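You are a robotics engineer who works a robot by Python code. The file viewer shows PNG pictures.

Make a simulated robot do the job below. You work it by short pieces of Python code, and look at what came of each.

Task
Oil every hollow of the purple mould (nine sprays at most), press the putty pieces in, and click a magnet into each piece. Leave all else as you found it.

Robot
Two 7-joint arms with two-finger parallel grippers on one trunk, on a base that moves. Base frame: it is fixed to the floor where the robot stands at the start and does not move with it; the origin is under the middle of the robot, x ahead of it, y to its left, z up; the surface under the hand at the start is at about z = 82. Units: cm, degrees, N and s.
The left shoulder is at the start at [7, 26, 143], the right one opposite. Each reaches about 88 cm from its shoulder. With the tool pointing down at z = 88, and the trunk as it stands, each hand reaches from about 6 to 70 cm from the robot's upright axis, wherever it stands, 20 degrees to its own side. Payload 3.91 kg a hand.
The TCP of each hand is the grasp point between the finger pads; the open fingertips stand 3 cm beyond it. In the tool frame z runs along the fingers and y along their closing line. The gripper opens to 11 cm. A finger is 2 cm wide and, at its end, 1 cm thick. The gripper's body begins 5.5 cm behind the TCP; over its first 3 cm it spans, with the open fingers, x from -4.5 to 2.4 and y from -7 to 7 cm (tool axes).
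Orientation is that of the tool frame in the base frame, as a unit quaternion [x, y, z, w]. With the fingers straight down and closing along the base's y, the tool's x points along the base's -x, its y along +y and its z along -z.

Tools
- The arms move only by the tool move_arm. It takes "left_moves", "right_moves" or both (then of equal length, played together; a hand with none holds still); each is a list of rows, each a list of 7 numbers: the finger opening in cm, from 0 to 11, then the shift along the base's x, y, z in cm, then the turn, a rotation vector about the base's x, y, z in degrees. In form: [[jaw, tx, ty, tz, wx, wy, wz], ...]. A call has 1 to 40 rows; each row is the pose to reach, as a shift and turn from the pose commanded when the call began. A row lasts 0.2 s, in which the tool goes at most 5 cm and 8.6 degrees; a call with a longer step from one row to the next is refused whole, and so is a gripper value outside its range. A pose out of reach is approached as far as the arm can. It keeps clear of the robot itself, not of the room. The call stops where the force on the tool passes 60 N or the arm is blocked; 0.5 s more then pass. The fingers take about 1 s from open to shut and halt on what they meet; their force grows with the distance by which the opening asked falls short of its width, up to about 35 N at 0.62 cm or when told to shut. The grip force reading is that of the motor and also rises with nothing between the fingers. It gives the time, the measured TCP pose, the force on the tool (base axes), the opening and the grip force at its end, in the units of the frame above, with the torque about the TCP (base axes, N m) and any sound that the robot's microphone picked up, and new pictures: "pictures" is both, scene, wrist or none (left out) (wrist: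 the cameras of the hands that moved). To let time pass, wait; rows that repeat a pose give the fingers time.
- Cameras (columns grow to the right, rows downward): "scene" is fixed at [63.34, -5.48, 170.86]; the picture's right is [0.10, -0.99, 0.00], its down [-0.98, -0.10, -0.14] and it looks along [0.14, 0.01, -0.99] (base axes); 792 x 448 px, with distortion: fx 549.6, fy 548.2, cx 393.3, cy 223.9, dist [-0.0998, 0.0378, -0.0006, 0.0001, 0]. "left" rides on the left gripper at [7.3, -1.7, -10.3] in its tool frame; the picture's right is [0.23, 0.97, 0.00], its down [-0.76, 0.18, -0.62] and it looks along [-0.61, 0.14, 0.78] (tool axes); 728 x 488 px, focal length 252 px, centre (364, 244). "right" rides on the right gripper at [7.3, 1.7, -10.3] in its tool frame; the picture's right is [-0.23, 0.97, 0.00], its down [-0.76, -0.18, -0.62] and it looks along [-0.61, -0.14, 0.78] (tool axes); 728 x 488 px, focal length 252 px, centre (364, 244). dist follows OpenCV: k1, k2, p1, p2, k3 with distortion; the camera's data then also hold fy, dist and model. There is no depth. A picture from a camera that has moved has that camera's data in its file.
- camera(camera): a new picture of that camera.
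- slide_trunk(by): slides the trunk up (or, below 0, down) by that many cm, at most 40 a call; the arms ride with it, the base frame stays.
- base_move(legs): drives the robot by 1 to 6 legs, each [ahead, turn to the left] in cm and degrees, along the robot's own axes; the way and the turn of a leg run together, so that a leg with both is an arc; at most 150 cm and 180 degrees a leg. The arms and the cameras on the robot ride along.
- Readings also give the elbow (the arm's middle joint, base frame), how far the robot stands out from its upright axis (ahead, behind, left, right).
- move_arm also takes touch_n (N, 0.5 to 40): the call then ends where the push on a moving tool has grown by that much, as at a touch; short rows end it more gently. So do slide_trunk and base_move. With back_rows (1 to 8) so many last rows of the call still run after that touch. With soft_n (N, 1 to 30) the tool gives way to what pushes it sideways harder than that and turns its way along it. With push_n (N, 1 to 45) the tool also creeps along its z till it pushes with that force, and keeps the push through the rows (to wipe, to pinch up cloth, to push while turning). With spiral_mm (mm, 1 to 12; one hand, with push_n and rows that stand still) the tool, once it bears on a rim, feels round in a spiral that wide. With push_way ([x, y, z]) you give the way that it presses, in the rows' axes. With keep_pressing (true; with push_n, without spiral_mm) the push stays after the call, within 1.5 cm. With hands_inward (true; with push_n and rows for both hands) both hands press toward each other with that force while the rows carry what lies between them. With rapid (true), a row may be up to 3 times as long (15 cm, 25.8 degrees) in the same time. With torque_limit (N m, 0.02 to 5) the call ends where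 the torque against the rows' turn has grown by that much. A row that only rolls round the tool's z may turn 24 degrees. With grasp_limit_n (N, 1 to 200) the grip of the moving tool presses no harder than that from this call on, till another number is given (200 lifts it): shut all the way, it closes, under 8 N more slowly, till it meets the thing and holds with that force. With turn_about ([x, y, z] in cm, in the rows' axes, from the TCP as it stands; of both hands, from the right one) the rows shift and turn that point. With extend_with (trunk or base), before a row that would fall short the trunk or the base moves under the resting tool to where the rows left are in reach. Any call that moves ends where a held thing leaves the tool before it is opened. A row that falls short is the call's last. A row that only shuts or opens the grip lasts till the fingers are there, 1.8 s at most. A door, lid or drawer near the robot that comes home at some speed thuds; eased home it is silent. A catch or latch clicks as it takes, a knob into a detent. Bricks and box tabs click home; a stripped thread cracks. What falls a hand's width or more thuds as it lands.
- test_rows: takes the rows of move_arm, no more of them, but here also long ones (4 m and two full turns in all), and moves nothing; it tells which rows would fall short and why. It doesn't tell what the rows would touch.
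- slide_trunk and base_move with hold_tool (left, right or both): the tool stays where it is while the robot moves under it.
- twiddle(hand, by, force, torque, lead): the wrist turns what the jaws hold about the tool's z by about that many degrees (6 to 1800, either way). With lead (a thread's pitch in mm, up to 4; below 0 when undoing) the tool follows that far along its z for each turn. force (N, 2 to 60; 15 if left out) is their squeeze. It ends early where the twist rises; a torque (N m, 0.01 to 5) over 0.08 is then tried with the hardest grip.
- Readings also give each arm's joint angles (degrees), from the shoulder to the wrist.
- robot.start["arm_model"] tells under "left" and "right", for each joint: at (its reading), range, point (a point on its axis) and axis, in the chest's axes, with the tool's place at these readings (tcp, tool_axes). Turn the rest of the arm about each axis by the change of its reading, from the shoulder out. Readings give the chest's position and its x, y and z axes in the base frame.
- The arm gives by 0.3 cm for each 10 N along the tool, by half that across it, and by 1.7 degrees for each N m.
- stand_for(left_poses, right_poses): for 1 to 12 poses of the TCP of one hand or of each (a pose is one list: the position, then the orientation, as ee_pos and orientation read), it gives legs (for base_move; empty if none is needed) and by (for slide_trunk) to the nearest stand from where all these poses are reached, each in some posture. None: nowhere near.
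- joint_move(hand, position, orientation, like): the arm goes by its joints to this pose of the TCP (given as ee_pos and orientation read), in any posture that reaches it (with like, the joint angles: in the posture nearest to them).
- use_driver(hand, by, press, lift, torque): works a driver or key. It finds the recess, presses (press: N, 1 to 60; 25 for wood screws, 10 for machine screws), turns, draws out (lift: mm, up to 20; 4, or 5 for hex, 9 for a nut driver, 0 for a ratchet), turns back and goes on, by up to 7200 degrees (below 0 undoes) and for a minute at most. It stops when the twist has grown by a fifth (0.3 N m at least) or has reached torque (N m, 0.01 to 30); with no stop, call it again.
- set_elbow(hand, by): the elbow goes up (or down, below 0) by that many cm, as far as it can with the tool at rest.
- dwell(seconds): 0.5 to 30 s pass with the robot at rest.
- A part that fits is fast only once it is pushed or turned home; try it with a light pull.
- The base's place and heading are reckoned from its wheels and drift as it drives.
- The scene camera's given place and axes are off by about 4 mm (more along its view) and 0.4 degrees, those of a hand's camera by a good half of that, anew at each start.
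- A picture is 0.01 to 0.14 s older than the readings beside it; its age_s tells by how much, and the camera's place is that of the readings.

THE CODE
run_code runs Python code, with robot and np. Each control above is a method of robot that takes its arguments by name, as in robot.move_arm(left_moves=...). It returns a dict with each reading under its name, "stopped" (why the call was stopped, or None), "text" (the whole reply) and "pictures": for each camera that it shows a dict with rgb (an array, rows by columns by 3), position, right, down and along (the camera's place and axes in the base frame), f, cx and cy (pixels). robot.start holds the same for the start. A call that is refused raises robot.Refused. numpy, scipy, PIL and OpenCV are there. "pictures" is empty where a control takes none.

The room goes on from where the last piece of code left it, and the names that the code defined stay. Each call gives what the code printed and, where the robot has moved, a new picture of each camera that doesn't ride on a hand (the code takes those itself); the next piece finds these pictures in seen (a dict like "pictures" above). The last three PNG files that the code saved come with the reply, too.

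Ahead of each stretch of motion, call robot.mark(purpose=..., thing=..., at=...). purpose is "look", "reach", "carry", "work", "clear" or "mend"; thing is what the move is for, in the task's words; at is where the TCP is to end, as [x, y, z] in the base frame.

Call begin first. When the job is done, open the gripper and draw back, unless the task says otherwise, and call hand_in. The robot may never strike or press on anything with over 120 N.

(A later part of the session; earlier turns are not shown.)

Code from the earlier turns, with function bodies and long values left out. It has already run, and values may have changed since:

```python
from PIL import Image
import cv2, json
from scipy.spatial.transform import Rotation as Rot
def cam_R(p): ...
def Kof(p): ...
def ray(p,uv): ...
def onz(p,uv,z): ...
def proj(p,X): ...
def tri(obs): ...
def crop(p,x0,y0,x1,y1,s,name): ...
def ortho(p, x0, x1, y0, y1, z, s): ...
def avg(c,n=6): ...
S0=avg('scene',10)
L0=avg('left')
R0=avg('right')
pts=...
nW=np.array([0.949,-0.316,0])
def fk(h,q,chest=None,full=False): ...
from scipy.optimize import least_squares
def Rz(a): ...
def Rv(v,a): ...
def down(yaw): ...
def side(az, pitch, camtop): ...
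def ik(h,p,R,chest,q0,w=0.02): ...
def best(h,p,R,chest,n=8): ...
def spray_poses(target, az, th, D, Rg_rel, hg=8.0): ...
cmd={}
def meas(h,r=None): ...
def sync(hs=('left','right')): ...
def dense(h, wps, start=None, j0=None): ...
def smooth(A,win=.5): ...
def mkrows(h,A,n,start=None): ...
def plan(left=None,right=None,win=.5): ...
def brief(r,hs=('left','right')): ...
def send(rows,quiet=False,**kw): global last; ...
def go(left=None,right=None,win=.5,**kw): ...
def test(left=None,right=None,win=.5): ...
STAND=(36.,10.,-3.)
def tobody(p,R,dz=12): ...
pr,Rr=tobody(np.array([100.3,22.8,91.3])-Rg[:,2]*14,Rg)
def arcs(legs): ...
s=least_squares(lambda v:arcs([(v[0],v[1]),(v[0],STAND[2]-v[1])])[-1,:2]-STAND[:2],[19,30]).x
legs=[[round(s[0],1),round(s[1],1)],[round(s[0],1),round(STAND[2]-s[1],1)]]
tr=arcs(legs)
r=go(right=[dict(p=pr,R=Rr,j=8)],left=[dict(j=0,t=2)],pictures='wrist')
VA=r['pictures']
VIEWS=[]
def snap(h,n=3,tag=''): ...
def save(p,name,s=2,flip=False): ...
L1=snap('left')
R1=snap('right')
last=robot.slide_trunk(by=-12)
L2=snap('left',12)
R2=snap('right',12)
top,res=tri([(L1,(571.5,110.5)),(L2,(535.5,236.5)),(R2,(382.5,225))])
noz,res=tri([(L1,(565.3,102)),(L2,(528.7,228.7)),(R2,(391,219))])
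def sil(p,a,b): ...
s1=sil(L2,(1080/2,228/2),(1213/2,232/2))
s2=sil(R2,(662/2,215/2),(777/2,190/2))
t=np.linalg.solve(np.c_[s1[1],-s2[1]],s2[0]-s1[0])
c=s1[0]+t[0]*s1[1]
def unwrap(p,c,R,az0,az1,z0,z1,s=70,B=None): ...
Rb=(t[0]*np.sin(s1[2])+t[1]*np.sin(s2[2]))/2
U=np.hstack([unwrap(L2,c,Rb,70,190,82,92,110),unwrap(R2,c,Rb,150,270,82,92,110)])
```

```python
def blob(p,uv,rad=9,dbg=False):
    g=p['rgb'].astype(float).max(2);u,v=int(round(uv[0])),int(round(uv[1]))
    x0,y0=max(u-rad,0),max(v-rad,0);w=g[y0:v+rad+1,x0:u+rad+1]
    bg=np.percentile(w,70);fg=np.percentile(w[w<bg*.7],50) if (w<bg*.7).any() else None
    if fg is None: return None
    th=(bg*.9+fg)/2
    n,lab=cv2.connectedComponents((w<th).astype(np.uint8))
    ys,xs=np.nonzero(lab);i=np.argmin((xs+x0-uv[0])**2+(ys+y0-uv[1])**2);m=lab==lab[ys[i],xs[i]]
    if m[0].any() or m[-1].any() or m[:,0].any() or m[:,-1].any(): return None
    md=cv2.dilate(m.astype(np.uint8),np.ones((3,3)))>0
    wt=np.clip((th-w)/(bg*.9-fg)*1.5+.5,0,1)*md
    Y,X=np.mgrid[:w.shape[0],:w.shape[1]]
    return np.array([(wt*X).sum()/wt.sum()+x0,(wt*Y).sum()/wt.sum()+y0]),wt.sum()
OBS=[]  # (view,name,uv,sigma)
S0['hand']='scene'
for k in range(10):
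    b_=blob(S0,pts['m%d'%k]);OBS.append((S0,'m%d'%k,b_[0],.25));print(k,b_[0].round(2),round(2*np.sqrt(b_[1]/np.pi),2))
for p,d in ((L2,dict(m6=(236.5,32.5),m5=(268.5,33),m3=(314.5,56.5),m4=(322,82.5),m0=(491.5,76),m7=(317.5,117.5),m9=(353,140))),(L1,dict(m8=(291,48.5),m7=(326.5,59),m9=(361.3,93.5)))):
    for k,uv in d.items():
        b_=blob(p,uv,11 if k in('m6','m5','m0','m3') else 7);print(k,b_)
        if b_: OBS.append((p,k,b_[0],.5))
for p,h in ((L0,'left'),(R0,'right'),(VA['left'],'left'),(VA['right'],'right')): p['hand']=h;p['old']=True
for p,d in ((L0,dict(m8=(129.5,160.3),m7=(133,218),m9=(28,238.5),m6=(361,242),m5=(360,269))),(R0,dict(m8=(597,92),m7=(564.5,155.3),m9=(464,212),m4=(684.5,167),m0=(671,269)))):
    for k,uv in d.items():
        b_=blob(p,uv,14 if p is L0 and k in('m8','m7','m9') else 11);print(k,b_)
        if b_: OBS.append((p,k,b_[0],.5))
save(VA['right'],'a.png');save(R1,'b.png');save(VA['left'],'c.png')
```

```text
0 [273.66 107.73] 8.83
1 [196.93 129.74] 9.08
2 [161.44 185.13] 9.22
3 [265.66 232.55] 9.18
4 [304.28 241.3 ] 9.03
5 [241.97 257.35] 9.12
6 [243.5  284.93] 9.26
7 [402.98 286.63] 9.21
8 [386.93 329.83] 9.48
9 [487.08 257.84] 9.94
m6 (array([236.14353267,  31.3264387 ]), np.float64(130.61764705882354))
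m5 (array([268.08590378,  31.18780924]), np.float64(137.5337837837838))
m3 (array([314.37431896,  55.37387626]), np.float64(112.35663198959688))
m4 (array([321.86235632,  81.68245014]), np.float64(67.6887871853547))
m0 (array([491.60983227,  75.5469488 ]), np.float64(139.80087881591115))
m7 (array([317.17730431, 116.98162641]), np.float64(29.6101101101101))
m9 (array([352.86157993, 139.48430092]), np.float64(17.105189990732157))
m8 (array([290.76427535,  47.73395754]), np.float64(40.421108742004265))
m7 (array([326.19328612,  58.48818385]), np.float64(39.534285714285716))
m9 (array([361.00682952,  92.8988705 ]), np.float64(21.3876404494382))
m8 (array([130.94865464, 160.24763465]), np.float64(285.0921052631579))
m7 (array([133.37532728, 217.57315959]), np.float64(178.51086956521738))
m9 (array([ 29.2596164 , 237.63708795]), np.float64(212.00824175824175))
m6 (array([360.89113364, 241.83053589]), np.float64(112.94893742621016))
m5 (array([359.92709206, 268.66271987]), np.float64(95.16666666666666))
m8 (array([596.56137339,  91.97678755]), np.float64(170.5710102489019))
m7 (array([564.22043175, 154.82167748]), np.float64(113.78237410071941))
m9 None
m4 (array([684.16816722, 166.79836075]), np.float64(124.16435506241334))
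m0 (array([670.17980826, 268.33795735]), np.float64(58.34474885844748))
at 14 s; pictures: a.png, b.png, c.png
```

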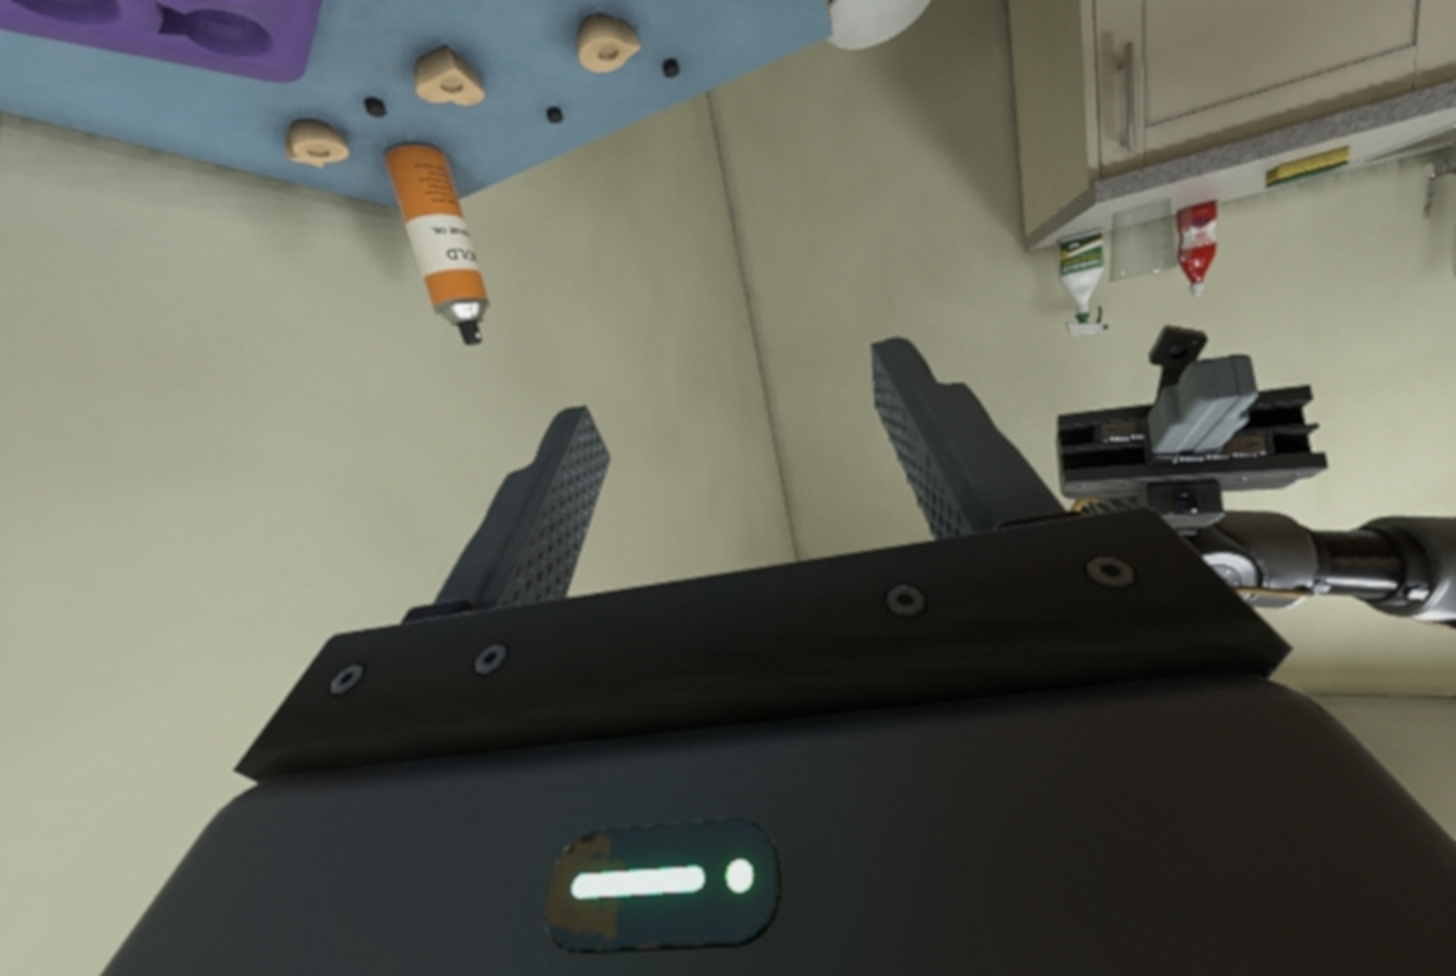

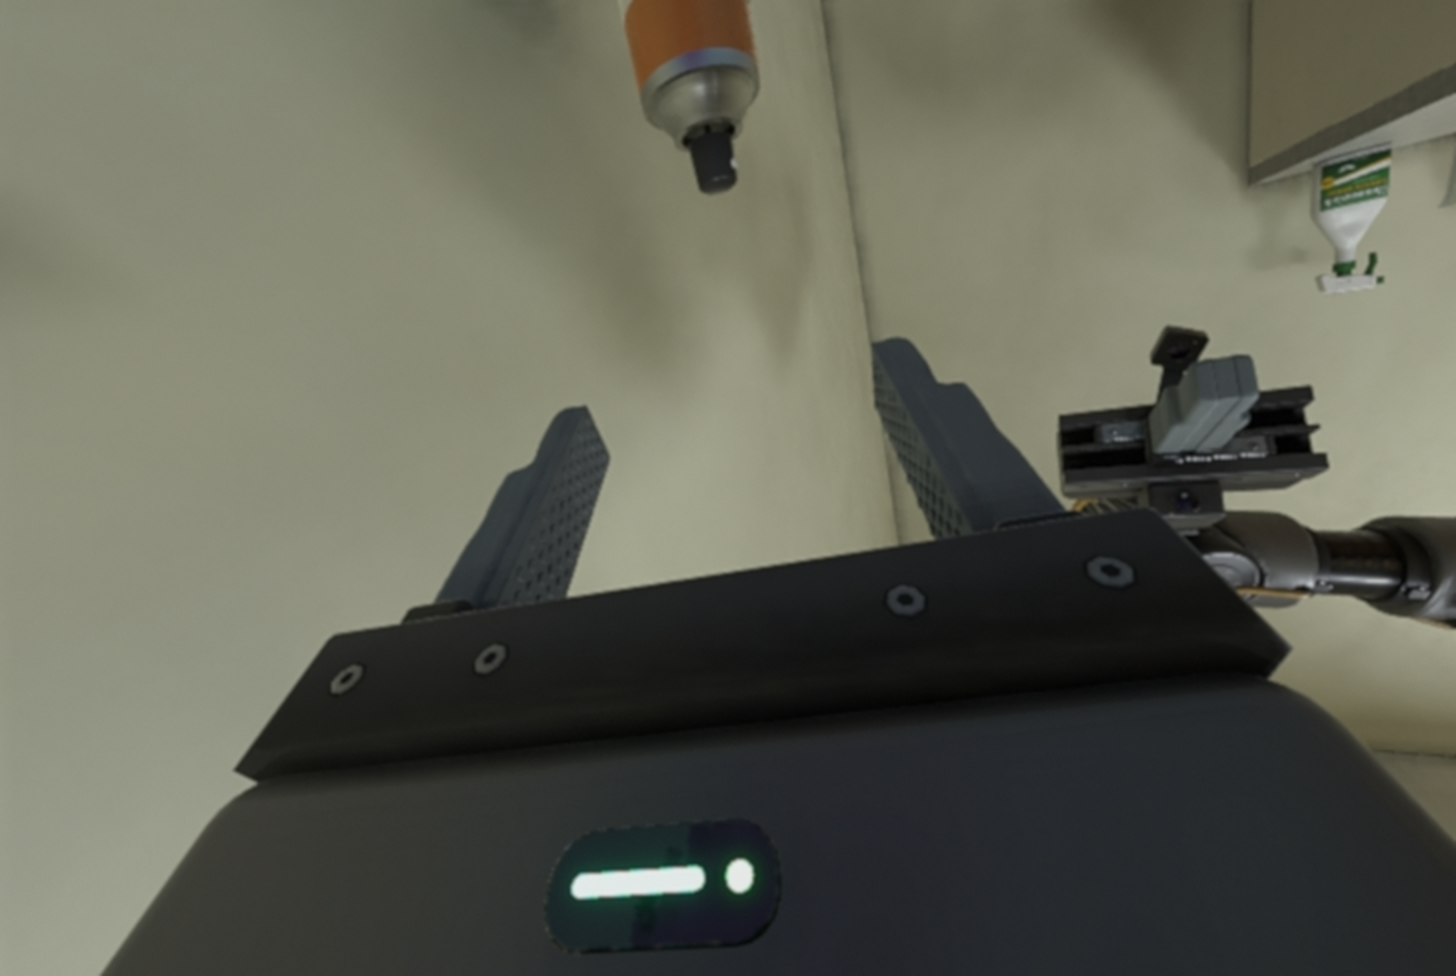

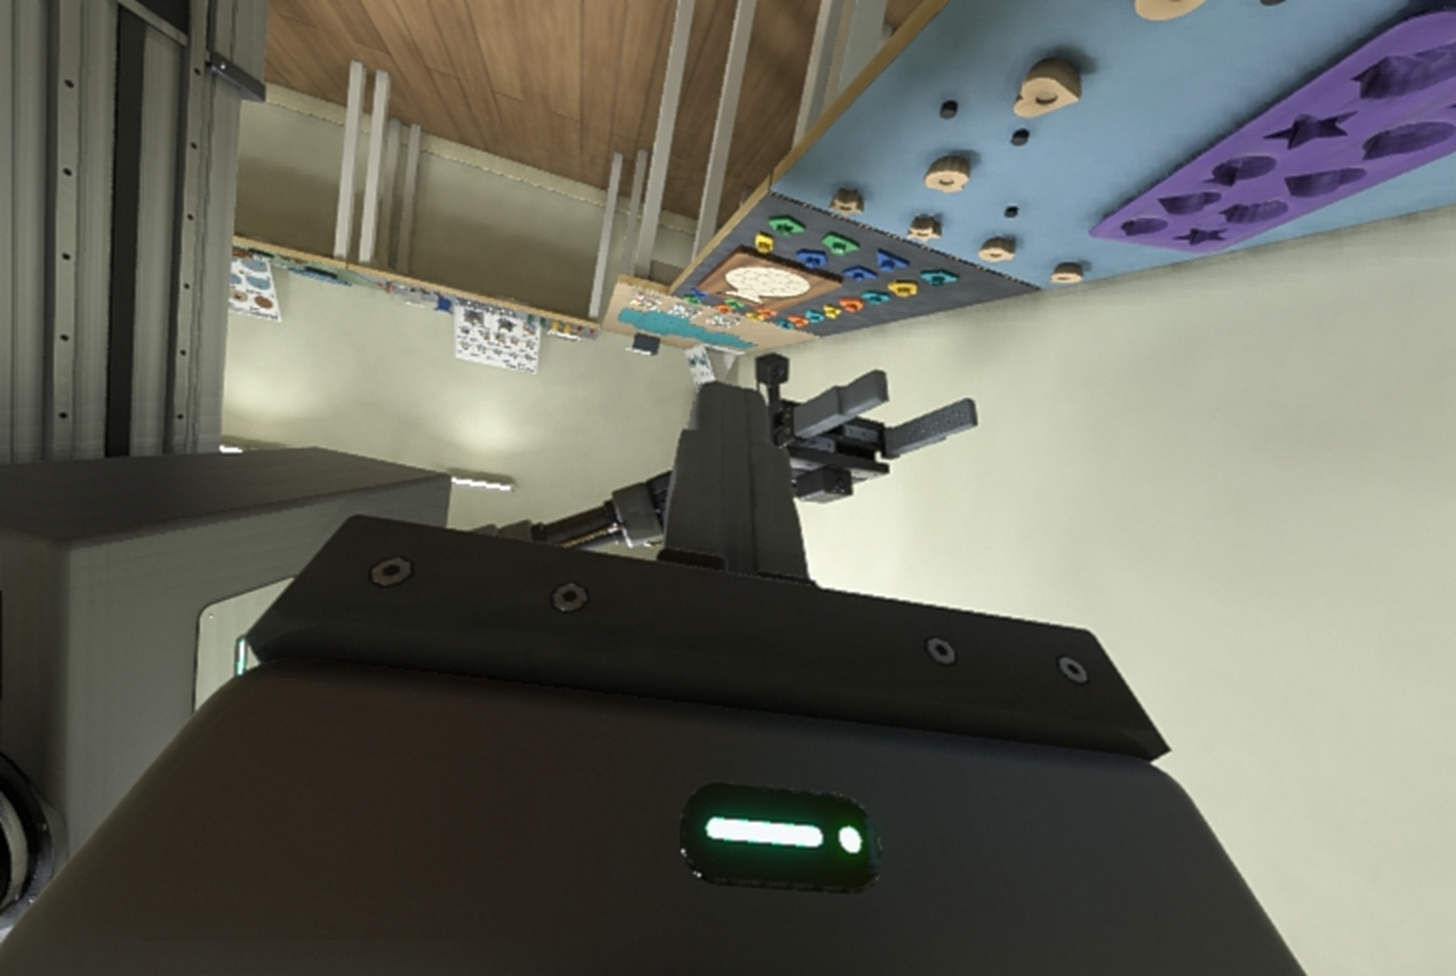

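```python
for p,d in ((VA['right'],dict(m0=(187,53),m1=(277.5,57.5),m2=(335.5,34))),(VA['left'],dict(m8=(474.5,54.5),m7=(510,69),m9=(505.5,106)))):
    for k,uv in d.items():
        b_=blob(p,uv,9);print(k,b_)
        if b_: OBS.append((p,k,b_[0],.5))
def wdot(p,uv,r=4):
    g=p['rgb'].astype(float).min(2);u,v=int(round(uv[0])),int(round(uv[1]));w=g[v-r:v+r+1,u-r:u+r+1];return w.round(0)
def zoomgrid(items,name,r=16,s=14):
    ims=[]
    for p,uv in items:
        u,v=int(round(uv[0])),int(round(uv[1]))
        im=np.array(Image.fromarray(p['rgb']).crop((u-r,v-r,u+r+1,v+r+1)).resize(((2*r+1)*s,)*2,Image.BICUBIC))
        c_=(int((uv[0]-u+r+.5)*s),int((uv[1]-v+r+.5)*s));cv2.drawMarker(im,c_,(255,0,0),cv2.MARKER_CROSS,14,1);ims.append(im)
    n=min(len(ims),3 if r*s>150 else 5)
    while len(ims)%n: ims.append(ims[0]*0)
    Image.fromarray(np.vstack([np.hstack(ims[i:i+n]) for i in range(0,len(ims),n)])).save(name)
tops=[(L1,(571,110)),(L2,(535.5,236)),(R2,(382.3,224.5)),(R1,(358,91.3)),(VA['right'],(236,170.5)),(S0,(220.3,20.6))]
nozs=[(L1,(565.3,101.7)),(L2,(528.7,228.4)),(R1,(366.6,81.3)),(VA['right'],(238,167)),(S0,(218.2,28.1))]
zoomgrid(tops,'a.png');zoomgrid(nozs,'b.png')
```

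```text
m0 (array([187.02317649,  52.89100269]), np.float64(82.52272727272728))
m1 (array([276.77331799,  56.90567451]), np.float64(53.38361508452536))
m2 (array([334.9307654 ,  33.37888096]), np.float64(65.46739130434783))
m8 (array([474.02240714,  53.92554522]), np.float64(70.71923076923075))
m7 (array([509.75527118,  68.06032907]), np.float64(62.15909090909091))
m9 (array([505.30306346, 105.42893376]), np.float64(31.35343035343036))
at 14 s; pictures: a.png, b.png
```

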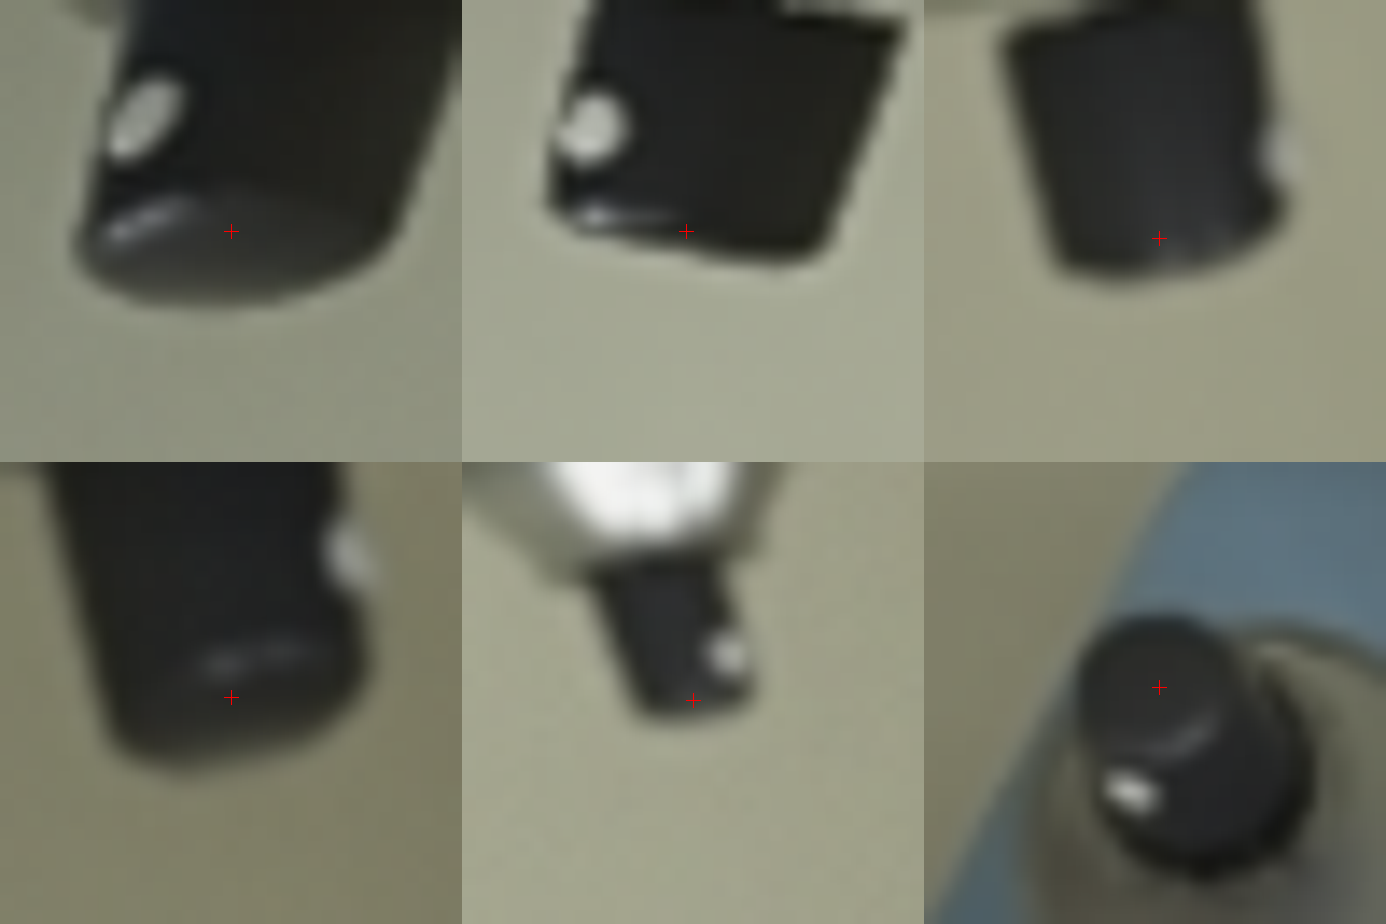

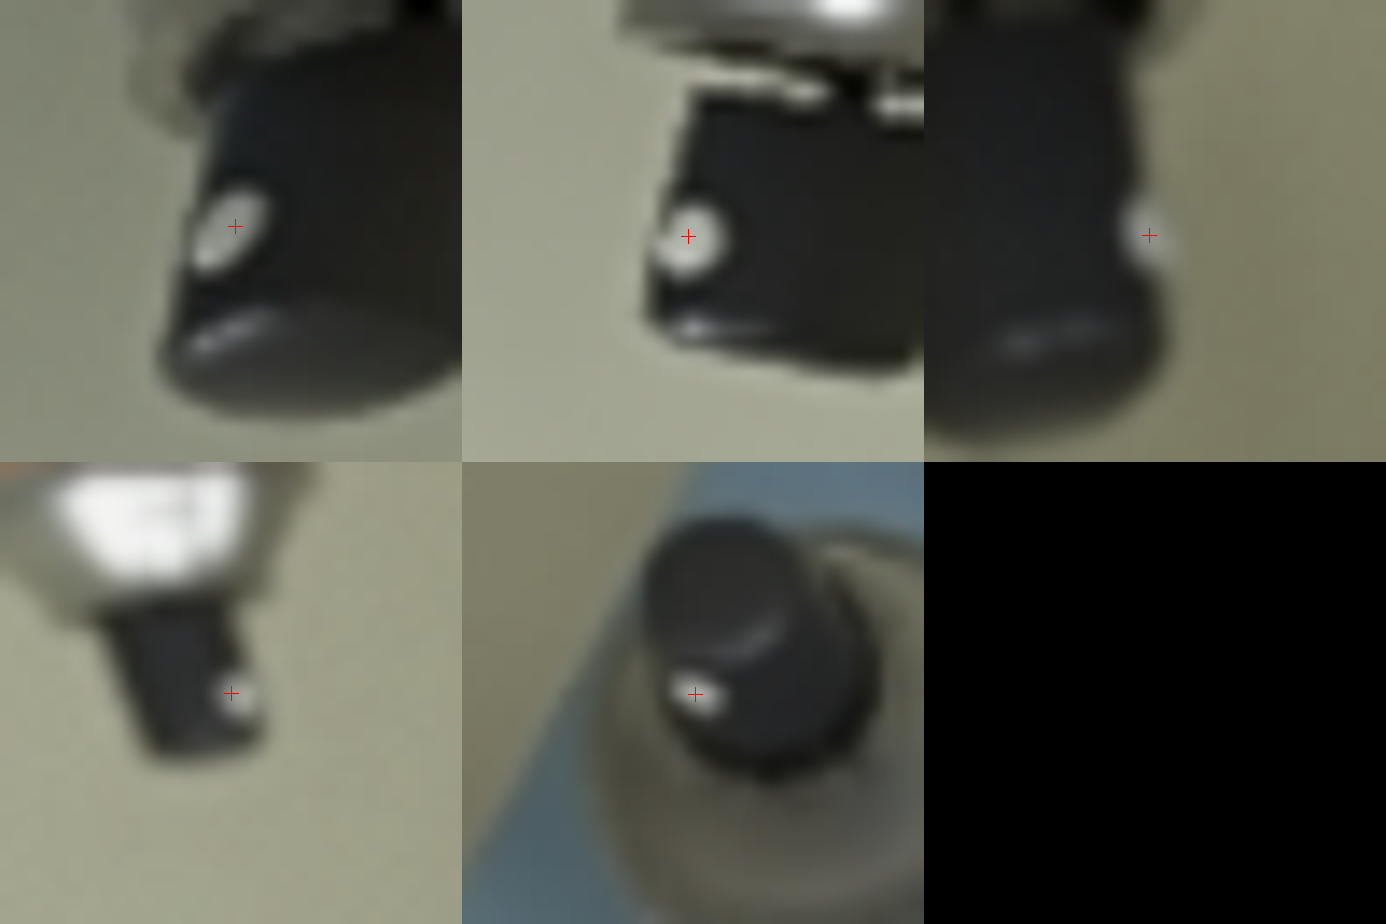

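```python
tops=[(L1,(571.2,110.8)),(L2,(535.6,236.3)),(R2,(383,224.8)),(R1,(358.6,91.3)),(VA['right'],(235.8,170.6)),(S0,(220.3,20.6))]
nozs=[(L1,(564.9,102)),(L2,(528.7,228.7)),(R1,(366.6,81.3)),(VA['right'],(238.4,167.1)),(S0,(218.2,28.1)),(R2,(390.8,218.6))]
for p,uv in tops: OBS.append((p,'top',np.array(uv),.6))
for p,uv in nozs: OBS.append((p,'noz',np.array(uv),.5))
S0['old']=True
CAL=dict(scene=np.zeros(6),left=np.zeros(6),right=np.zeros(6),frame=np.zeros(3))
def corr(p,cal=None,dv=None):
    cal=cal or CAL;c=cal[p['hand']]+(0 if dv is None else dv);R=cam_R(p);U_,_,Vt=np.linalg.svd(R);R=U_@Vt
    pos=p['position']+R.T@c[:3];R=Rot.from_rotvec(np.radians(c[3:])).as_matrix()@R
    if p.get('old'):
        f=cal['frame'];Z=Rz(f[2]);o=np.array([36,10,0.]);pos=Z@(pos-o)+o+[f[0],f[1],0];R=R@Z.T
    q=dict(p);q.update(position=pos,right=R[0],down=R[1],along=R[2]);return q
PT={}
def BA(verbose=True,extra=None):
    names=sorted({o[1] for o in OBS});views=[]
    for o in OBS:
        if not any(o[0] is v for v in views): views.append(o[0])
    grp=[[o for o in OBS if o[0] is v] for v in views]
    for n in names:
        if n not in PT:
            ob=[(corr(o[0]),o[2]) for o in OBS if o[1]==n]
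            PT[n]=tri(ob)[0] if len(ob)>1 else onz(ob[0][0],ob[0][1],83)
    x0=np.r_[CAL['scene'],CAL['left'],CAL['right'],CAL['frame'],0,0,82.7,np.zeros(6*len(views)),np.concatenate([PT[n] for n in names])]
    def unpack(x):
        cal=dict(scene=x[:6],left=x[6:12],right=x[12:18],frame=x[18:21]);dv=x[24:24+6*len(views)].reshape(-1,6)
        return cal,x[21:24],dv,dict(zip(names,x[24+6*len(views):].reshape(-1,3)))
    def f(x,det=False):
        cal,pl_,dv,X=unpack(x);r=[cal['scene']/[.4,.4,.7,.4,.4,.4],cal['left']/.25,cal['right']/.25,cal['frame']/[2,2,2],pl_[:2]/.002];ds=[]
        for v,g,d in zip(views,grp,dv):
            r.append(d/(np.array([.07]*3+[.12]*3)*(.01 if v['hand']=='scene' else 1)))
            e=proj(corr(v,cal,d),np.array([X[o[1]] for o in g]))-np.array([o[2] for o in g])
            r.append((e/np.array([o[3] for o in g])[:,None]).ravel());ds.append(e)
        for n in names:
            if n[0]=='m' and n[1:].isdigit(): r.append([(X[n][2]-pl_[2]-pl_[0]*(X[n][0]-80)-pl_[1]*X[n][1])/.02])
        if extra: r.append(extra(X,cal))
        return ds if det else np.concatenate(r)
    s=least_squares(f,x0,loss='soft_l1',f_scale=2,x_scale='jac',max_nfev=30)
    cal,pl_,dv,X=unpack(s.x);CAL.update(cal);PT.update(X)
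    if verbose:
        print({k:v.round(2) for k,v in cal.items()},pl_.round(4),'cost',round(s.cost,1))
        for v,g,e,d in zip(views,grp,f(s.x,True),dv): print(v['hand'],v.get('tag',''),len(g),'rms',np.sqrt((e**2).mean()).round(2),'dv',d.round(2))
BA()
for n in PT: print(n,PT[n].round(2))
d=PT['noz']-PT['top'];print(np.degrees(np.arctan2(d[1],d[0])),d)
```

```text
{'scene': array([ 0.35,  0.35, -0.01,  0.41, -0.41, -0.11]), 'left': array([ 0.11, -0.09, -0.3 , -0.01, -0.01, -0.04]), 'right': array([-0.05,  0.08,  0.39, -0.03,  0.22,  0.08]), 'frame': array([-0.17, -0.05, -0.35])} [6.00000e-04 6.00000e-04 8.23598e+01] cost 9.2
scene  12 rms 0.09 dv [ 0.  0. -0.  0. -0. -0.]
left  9 rms 0.2 dv [-0.02 -0.01 -0.03 -0.03  0.02  0.06]
left  5 rms 0.1 dv [ 0.01 -0.    0.01 -0.01 -0.02 -0.03]
left  5 rms 0.12 dv [ 0.01 -0.02 -0.01 -0.02  0.02  0.02]
right  4 rms 0.14 dv [ 0.01 -0.    0.02 -0.02  0.06  0.  ]
right  5 rms 0.17 dv [ 0.01 -0.    0.01 -0.   -0.03 -0.  ]
left  3 rms 0.15 dv [ 0.02  0.02  0.01  0.06 -0.02 -0.05]
right  2 rms 0.08 dv [ 0.    0.01 -0.    0.01 -0.   -0.  ]
right  2 rms 0.25 dv [-0.02  0.01  0.    0.01  0.02  0.02]
m0 [92.88 16.46 82.38]
m1 [87.87 28.97 82.38]
m2 [77.85 33.54 82.38]
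m3 [71.66 15.03 82.36]
m4 [70.83  8.58 82.36]
m5 [67.25 18.38 82.36]
m6 [62.85 17.55 82.36]
m7 [65.08 -8.04 82.35]
m8 [57.99 -6.12 82.34]
m9 [ 70.98 -21.15  82.34]
noz [98.58 21.9  98.47]
top [99.47 21.64 98.98]
164.11583481792277 [-0.8919203   0.2538037  -0.50997401]
at 14 s; pictures: none, as the robot has not moved
```

```python
Sc=corr(S0)
def oimg(p,x0,x1,y0,y1,z,s): return ortho(corr(p),x0,x1,y0,y1,z,s)
ims=[]
for z in (83.6,84.0,84.4):
    a=oimg(S0,76,96,-8,14,z,22).mean(2);b=oimg(L1,76,96,-8,14,z,22).mean(2);c_=oimg(L2,76,96,-8,14,z,22).mean(2)
    nz=lambda a:np.clip((a-np.percentile(a[60:380,80:],3))/(np.percentile(a[60:380,80:],80)-np.percentile(a[60:380,80:],3)),0,1)*255
    ims.append(np.dstack([nz(a),nz(b),nz(c_)]).astype(np.uint8))
Image.fromarray(np.hstack(ims)).save('a.png')
crop(L1,365,0,485,115,9,'b.png');crop(L2,350,70,470,165,9,'c.png')
```

```text
at 14 s; pictures: a.png, b.png, c.png
```

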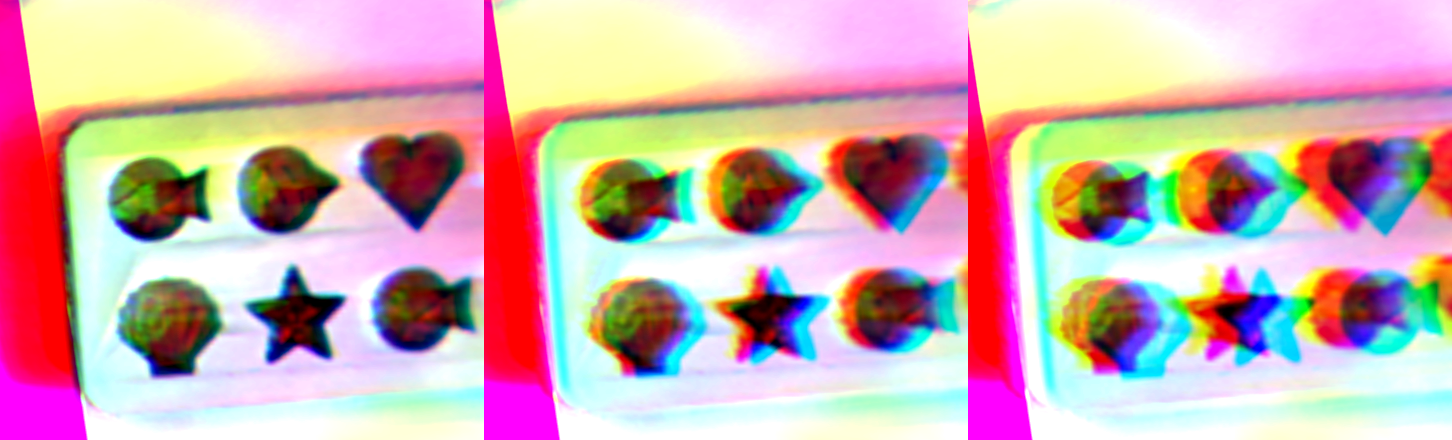

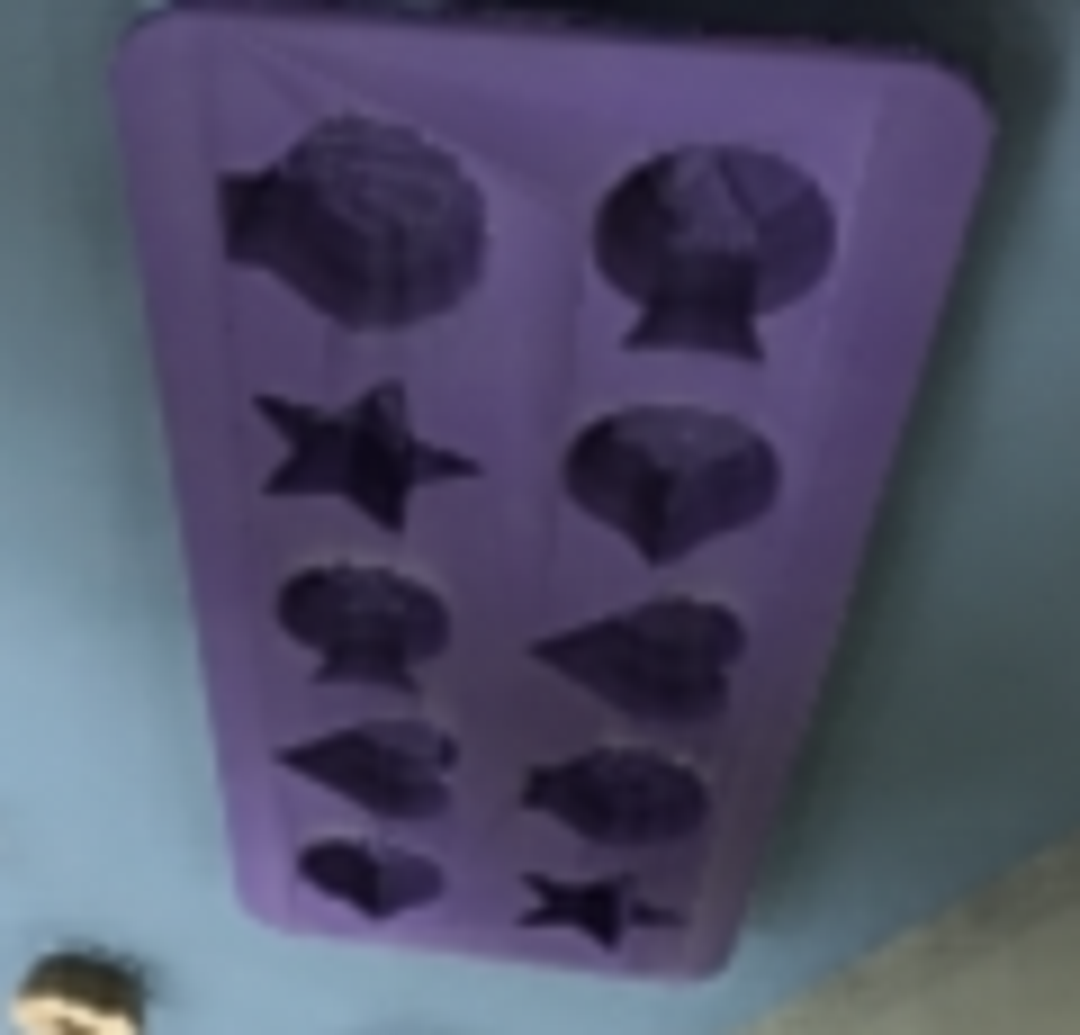

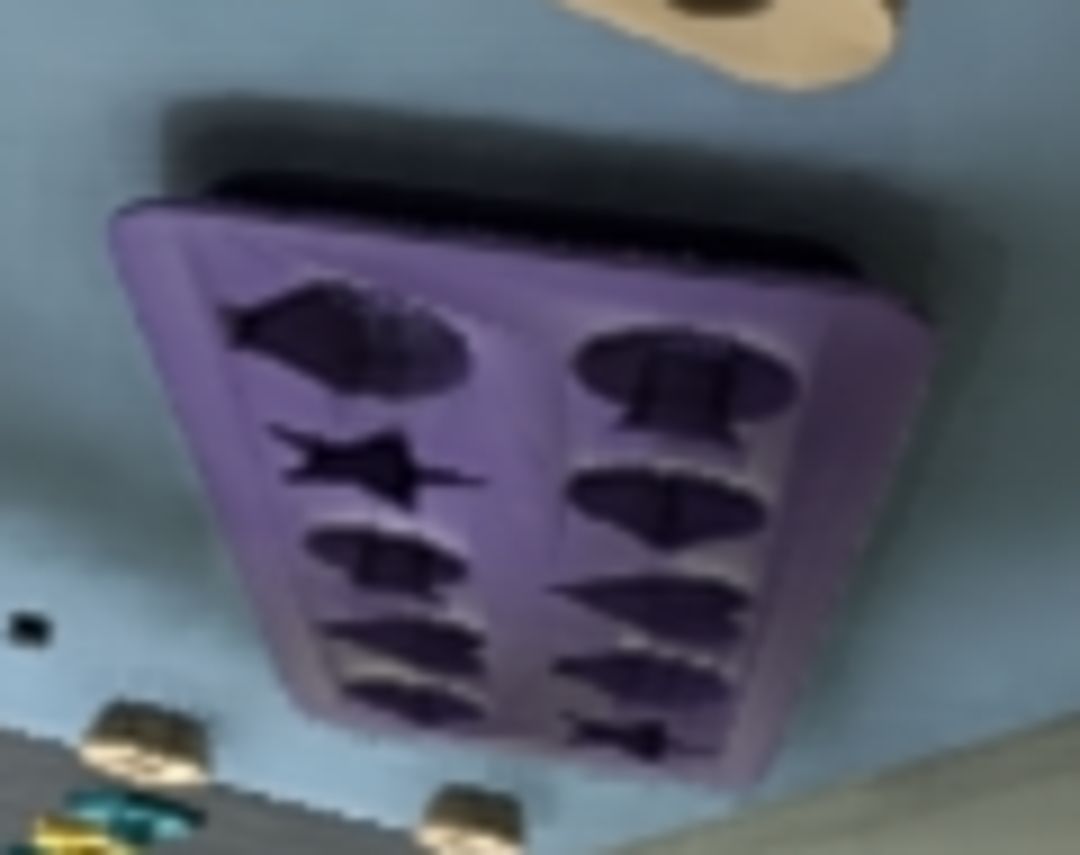

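```python
ZM=83.6
hp=dict(fish1=(326,144.6),conch1=(361,145.4),heart1=(396.4,145.5),shell1=(432,146.3),star1=(467,147),shell2=(324.5,179),star2=(360.4,180),fish2=(396,180.6),heart2=(431.5,181),conch2=(467,182))
H0={k:onz(Sc,v,ZM) for k,v in hp.items()}
for k in H0: print(k,H0[k].round(2))
MC=np.mean(list(H0.values()),0);ML=(H0['fish1']+H0['shell2']-H0['star1']-H0['conch2'])/2;pitch=np.linalg.norm(ML)/4;ML/=np.linalg.norm(ML);print(MC,pitch,np.degrees(np.arctan2(ML[1],ML[0])))
CAN=np.array([99.45,21.65,82.05]);B0=Rz(164)
Rg=side(60,25,False);pg=np.array([CAN[0],CAN[1],90.5])-Rg[:,2]*1.0
# can frame origin = nozzle height on the axis
O0=np.array([CAN[0],CAN[1],98.47])
def hold_pose(O,B): return O+B@B0.T@(pg-O0),B@B0.T@Rg
def aim(target,az,th,D):
    B=Rz(az)@Rv([0,1,0],th);return np.array(target)-B[:,0]*(D+.9),B
def hull(p,R,h,op=5):
    s=1 if h=='right' else -1
    b=[(x,y,3) for x in(-1,1) for y in(-op/2-1,op/2+1)]+[(x,y,z) for x in(-2.4,2.4) for y in(-5.6,5.6) for z in(-5.5,-11)]+[(-4.5,y,-5.5) for y in(-2,2)]+[(9,1.7*s+y,-10.3+z) for y in(-2,2) for z in(-2,2)]+[(5.3*np.cos(a),5.3*np.sin(a),z) for a in np.arange(0,6.3,.5) for z in(-15.5,-22.5)]
    return p+np.array(b)@R.T
def canpts(O,B): return O+np.array([(2.5*np.cos(a),2.5*np.sin(a),z) for a in np.arange(0,6.3,.4) for z in(-16.45,-3)])@B.T
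for col,az in ((1,88),(2,88),(-2,80)):
    O,B=aim(MC+ML*pitch*col,az,55,16.5);p_,R_=hold_pose(O,B);hh=hull(p_,R_,'right');cp=canpts(O,B)
    lp=O+B[:,2]*3.55;lh=hull(lp,B@down(180),'left',0)
    print(col,O.round(1),p_.round(1),'low',hh[:,2].min().round(1),cp[:,2].min().round(1),'u',(hh@nW).max().round(1),(cp@nW).max().round(1),(lh@nW).max().round(1))
    test(right=[dict(p=pg-Rg[:,2]*5,R=Rg),dict(p=pg),dict(p=pg+[-3,-3,9]),dict(p=p_,R=R_)],left=[dict(p=lp+B[:,2]*3,R=B@down(180))])
print((hull(pg,Rg,'right',8)@nW).max(),hull(pg,Rg,'right',8)[:,2].min())
robot.mark(purpose='reach',thing='oil can',at=list(map(float,pg)))
r=go(right=[dict(p=pg-Rg[:,2]*6,R=Rg,v=14),dict(p=pg,v=10)])
R3=snap('right');L3=snap('left');save(R3,'r.png');save(L3,'l.png')
```

```text
fish1 [86.93  6.7  83.6 ]
conch1 [87.34  0.97 83.6 ]
heart1 [87.87 -4.8  83.6 ]
shell1 [ 88.31 -10.62  83.6 ]
star1 [ 88.76 -16.36  83.6 ]
shell2 [81.16  6.29 83.6 ]
star2 [81.55  0.47 83.6 ]
fish2 [82.   -5.29 83.6 ]
heart2 [ 82.49 -11.03  83.6 ]
conch2 [ 82.89 -16.79  83.6 ]
[84.93110355 -5.04561421 83.6       ] 5.784744460524126 94.42079245252243
1 [84.1 -9.3 97.9] [ 83.  -15.3  93.3] low 85.5 86.4 u 87.0 89.0 86.4
21 every row is in reach
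2 [83.7 -3.5 97.9] [82.6 -9.5 93.3] low 85.5 86.4 u 84.8 86.7 84.2
21 every row is in reach
-2 [ 84.1 -26.4  97.9] [ 82.2 -32.2  93.3] low 85.5 86.4 u 91.8 92.6 92.8
22 every row is in reach
92.88485590192346 86.27357975085864
right pos [98.92, 20.82, 90.98] F [-0.8, 0.7, -0.8] open 7.98 grip 0.0 q [59.9, 2.2, -95.9, 58.9, -4.4, -0.5, 66.1] elb [73.67, -16.68, 111.59]
stopped: None | time: 15.6 | right joints allow a turn about the tool's z of: [170.0, -280.0]
at 16 s; pictures: scene, r.png, l.png
```

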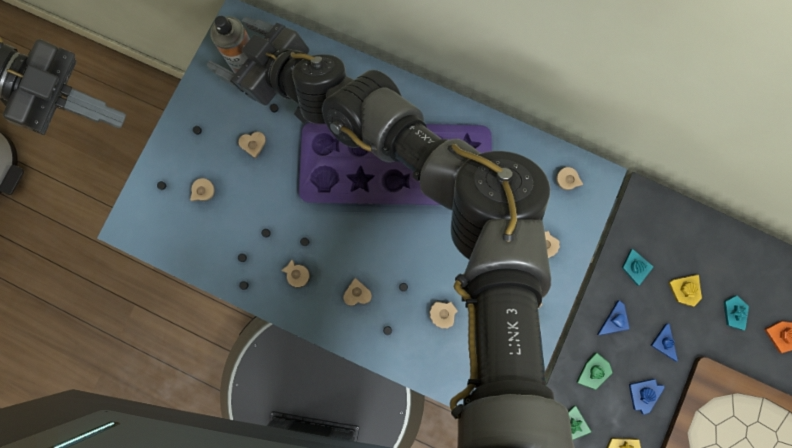

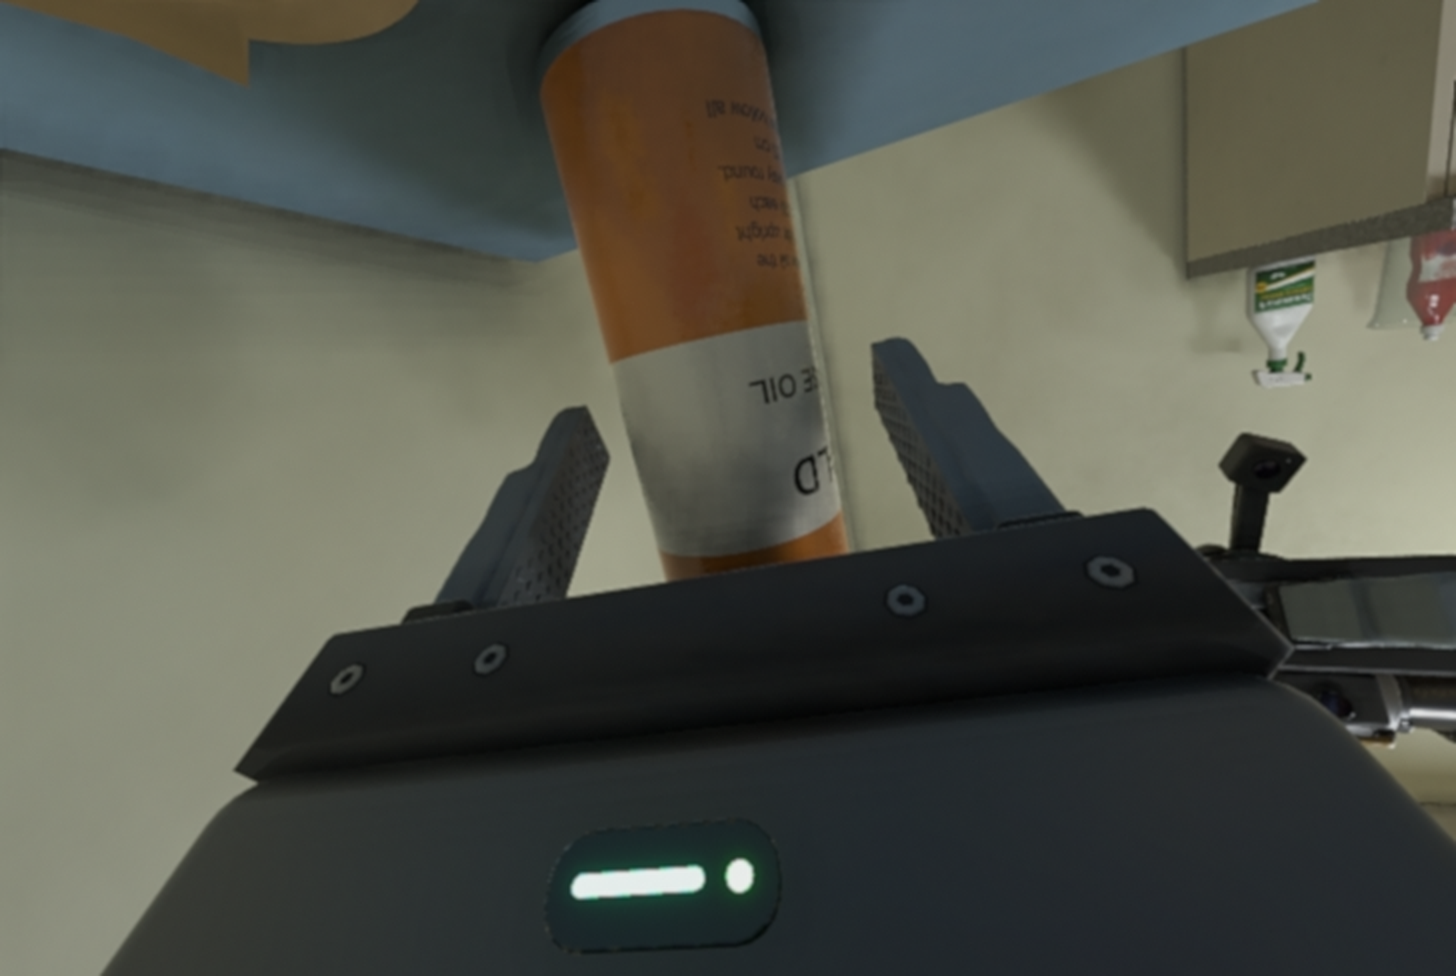

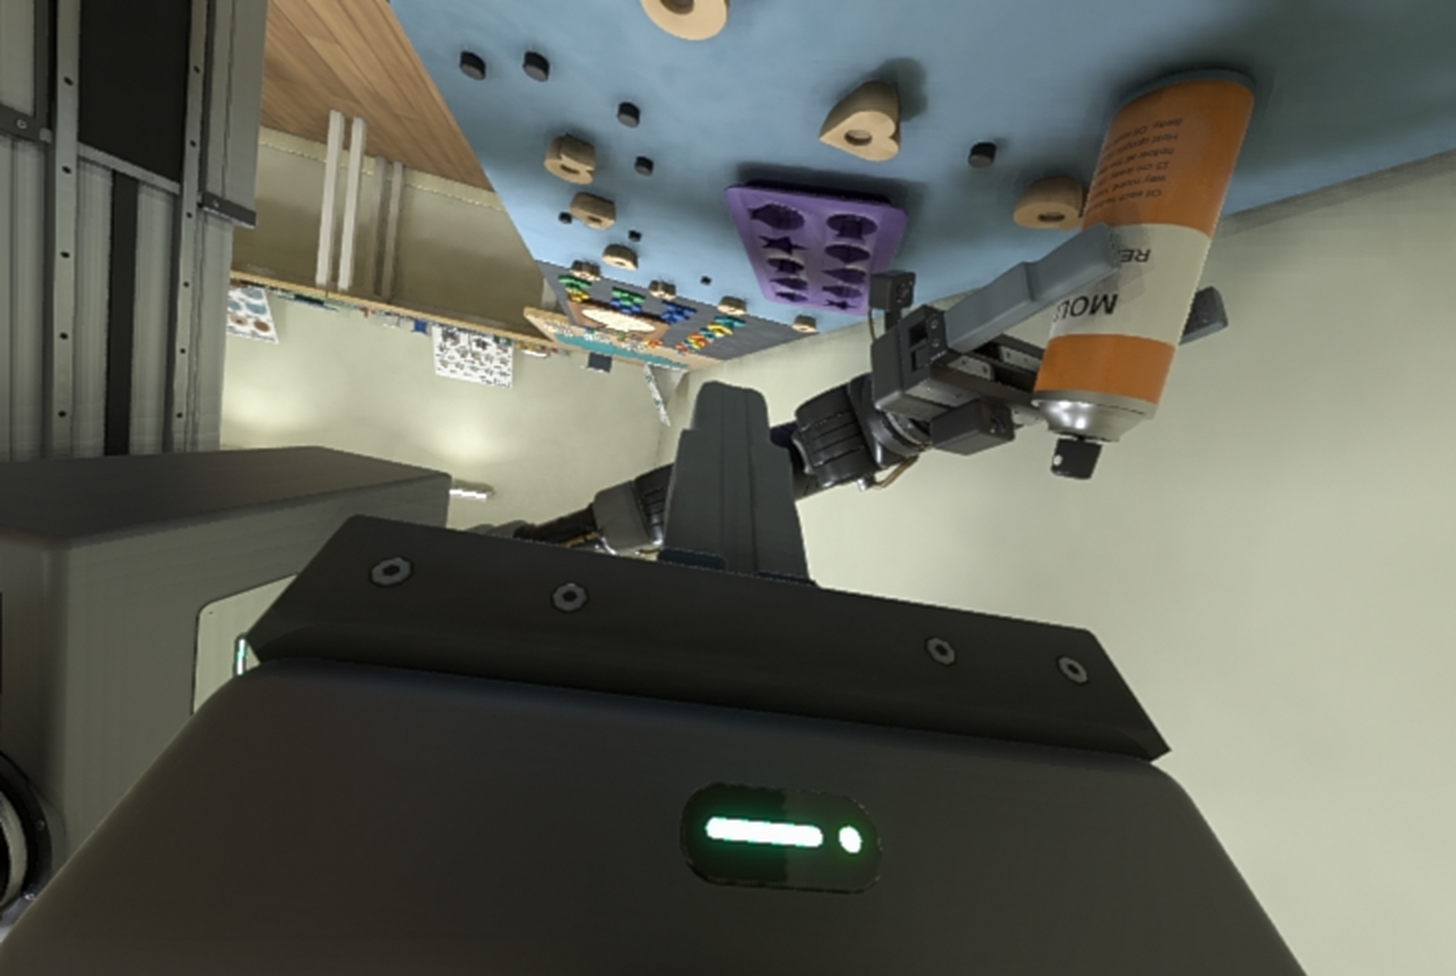

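```python
r=send({'right_moves':[[0,0,0,0,0,0,0]]})
pgm,Rgm=meas('right')
O,B=aim(MC+ML*pitch*1,88,55,16.5);p_,R_=hold_pose(O,B);lp=O+B[:,2]*3.55
wr=[dict(p=pg+[-1,-1,7],v=14),dict(p=p_+[0,0,5],R=R_),dict(p=p_,v=10)]
wl=[dict(t=1.2),dict(p=lp+B[:,2]*10,R=B@down(180),v=20),dict(p=lp+B[:,2]*2.5,v=10)]
rows=plan(wl,wr)
def poses(h,rows):
    p0,R0=cmd[h];return [(p0+np.array(r_[1:4]),Rot.from_rotvec(np.radians(r_[4:7])).as_matrix()@R0) for r_ in rows[h+'_moves']]
for (a,A),(b,Bm) in zip(poses('right',rows),poses('left',rows)):
    Bc=A@Rg.T@B0;Oc=a+A@Rg.T@(O0-pg);cp=canpts(Oc,Bc);hh=hull(a,A,'right')
    print(a.round(0),'low',cp[:,2].min().round(1),hh[:,2].min().round(1),'u',max((cp@nW).max(),(hh@nW).max()).round(0),'tip-button',np.linalg.norm(b+Bm[:,2]*3-Oc).round(1))
print(robot.test_rows(**rows)['text'])
```

```text
right pos [99.03, 20.76, 91.07] F [-0.4, -0.3, 0.2] open 4.92 grip 34.7 q [59.9, 2.1, -95.8, 58.6, -4.5, -0.4, 66.1] elb [73.29, -16.8, 111.74]
stopped: None | time: 16.8 | right joints allow a turn about the tool's z of: [170.0, -280.0]
[99. 21. 91.] low 82.3 86.5 u 92.0 tip-button 19.5
[99. 21. 93.] low 83.9 88.1 u 92.0 tip-button 19.5
[98. 20. 95.] low 86.3 90.6 u 92.0 tip-button 19.6
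[98. 19. 97.] low 88.4 92.7 u 91.0 tip-button 20.1
[97. 17. 98.] low 88.9 93.4 u 91.0 tip-button 20.6
[96. 15. 98.] low 88.8 93.4 u 91.0 tip-button 21.3
[95. 12. 98.] low 88.7 93.4 u 91.0 tip-button 22.1
[93.  9. 98.] low 88.8 93.3 u 91.0 tip-button 21.2
[92.  7. 98.] low 88.8 93.2 u 91.0 tip-button 19.1
[91.  4. 98.] low 89.0 93.0 u 91.0 tip-button 16.9
[90.  1. 98.] low 89.2 92.8 u 91.0 tip-button 14.8
[89. -2. 98.] low 89.4 92.5 u 91.0 tip-button 12.8
[88. -4. 98.] low 89.8 92.1 u 91.0 tip-button 10.9
[87. -7. 98.] low 90.1 91.8 u 90.0 tip-button 9.0
[ 85. -10.  98.] low 90.5 91.4 u 90.0 tip-button 7.3
[ 84. -12.  98.] low 90.9 90.9 u 90.0 tip-button 6.3
[ 83. -15.  98.] low 90.9 90.2 u 89.0 tip-button 6.4
[ 83. -15.  97.] low 89.6 88.7 u 89.0 tip-button 5.4
[ 83. -15.  95.] low 87.7 86.9 u 89.0 tip-button 4.0
[ 83. -15.  94.] low 86.5 85.7 u 89.0 tip-button 3.2
[ 83. -15.  93.] low 86.4 85.5 u 89.0 tip-button 3.1
left hand would fall short: row 20, 21 (row 20: the arm would meet the other arm; short by 1.4 cm and 0.0 degrees; the last pose is in reach with the trunk moved by -15.0 cm; with extend_with the robot looks for a place from which the rows are in reach)
at 17 s; pictures: scene
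```

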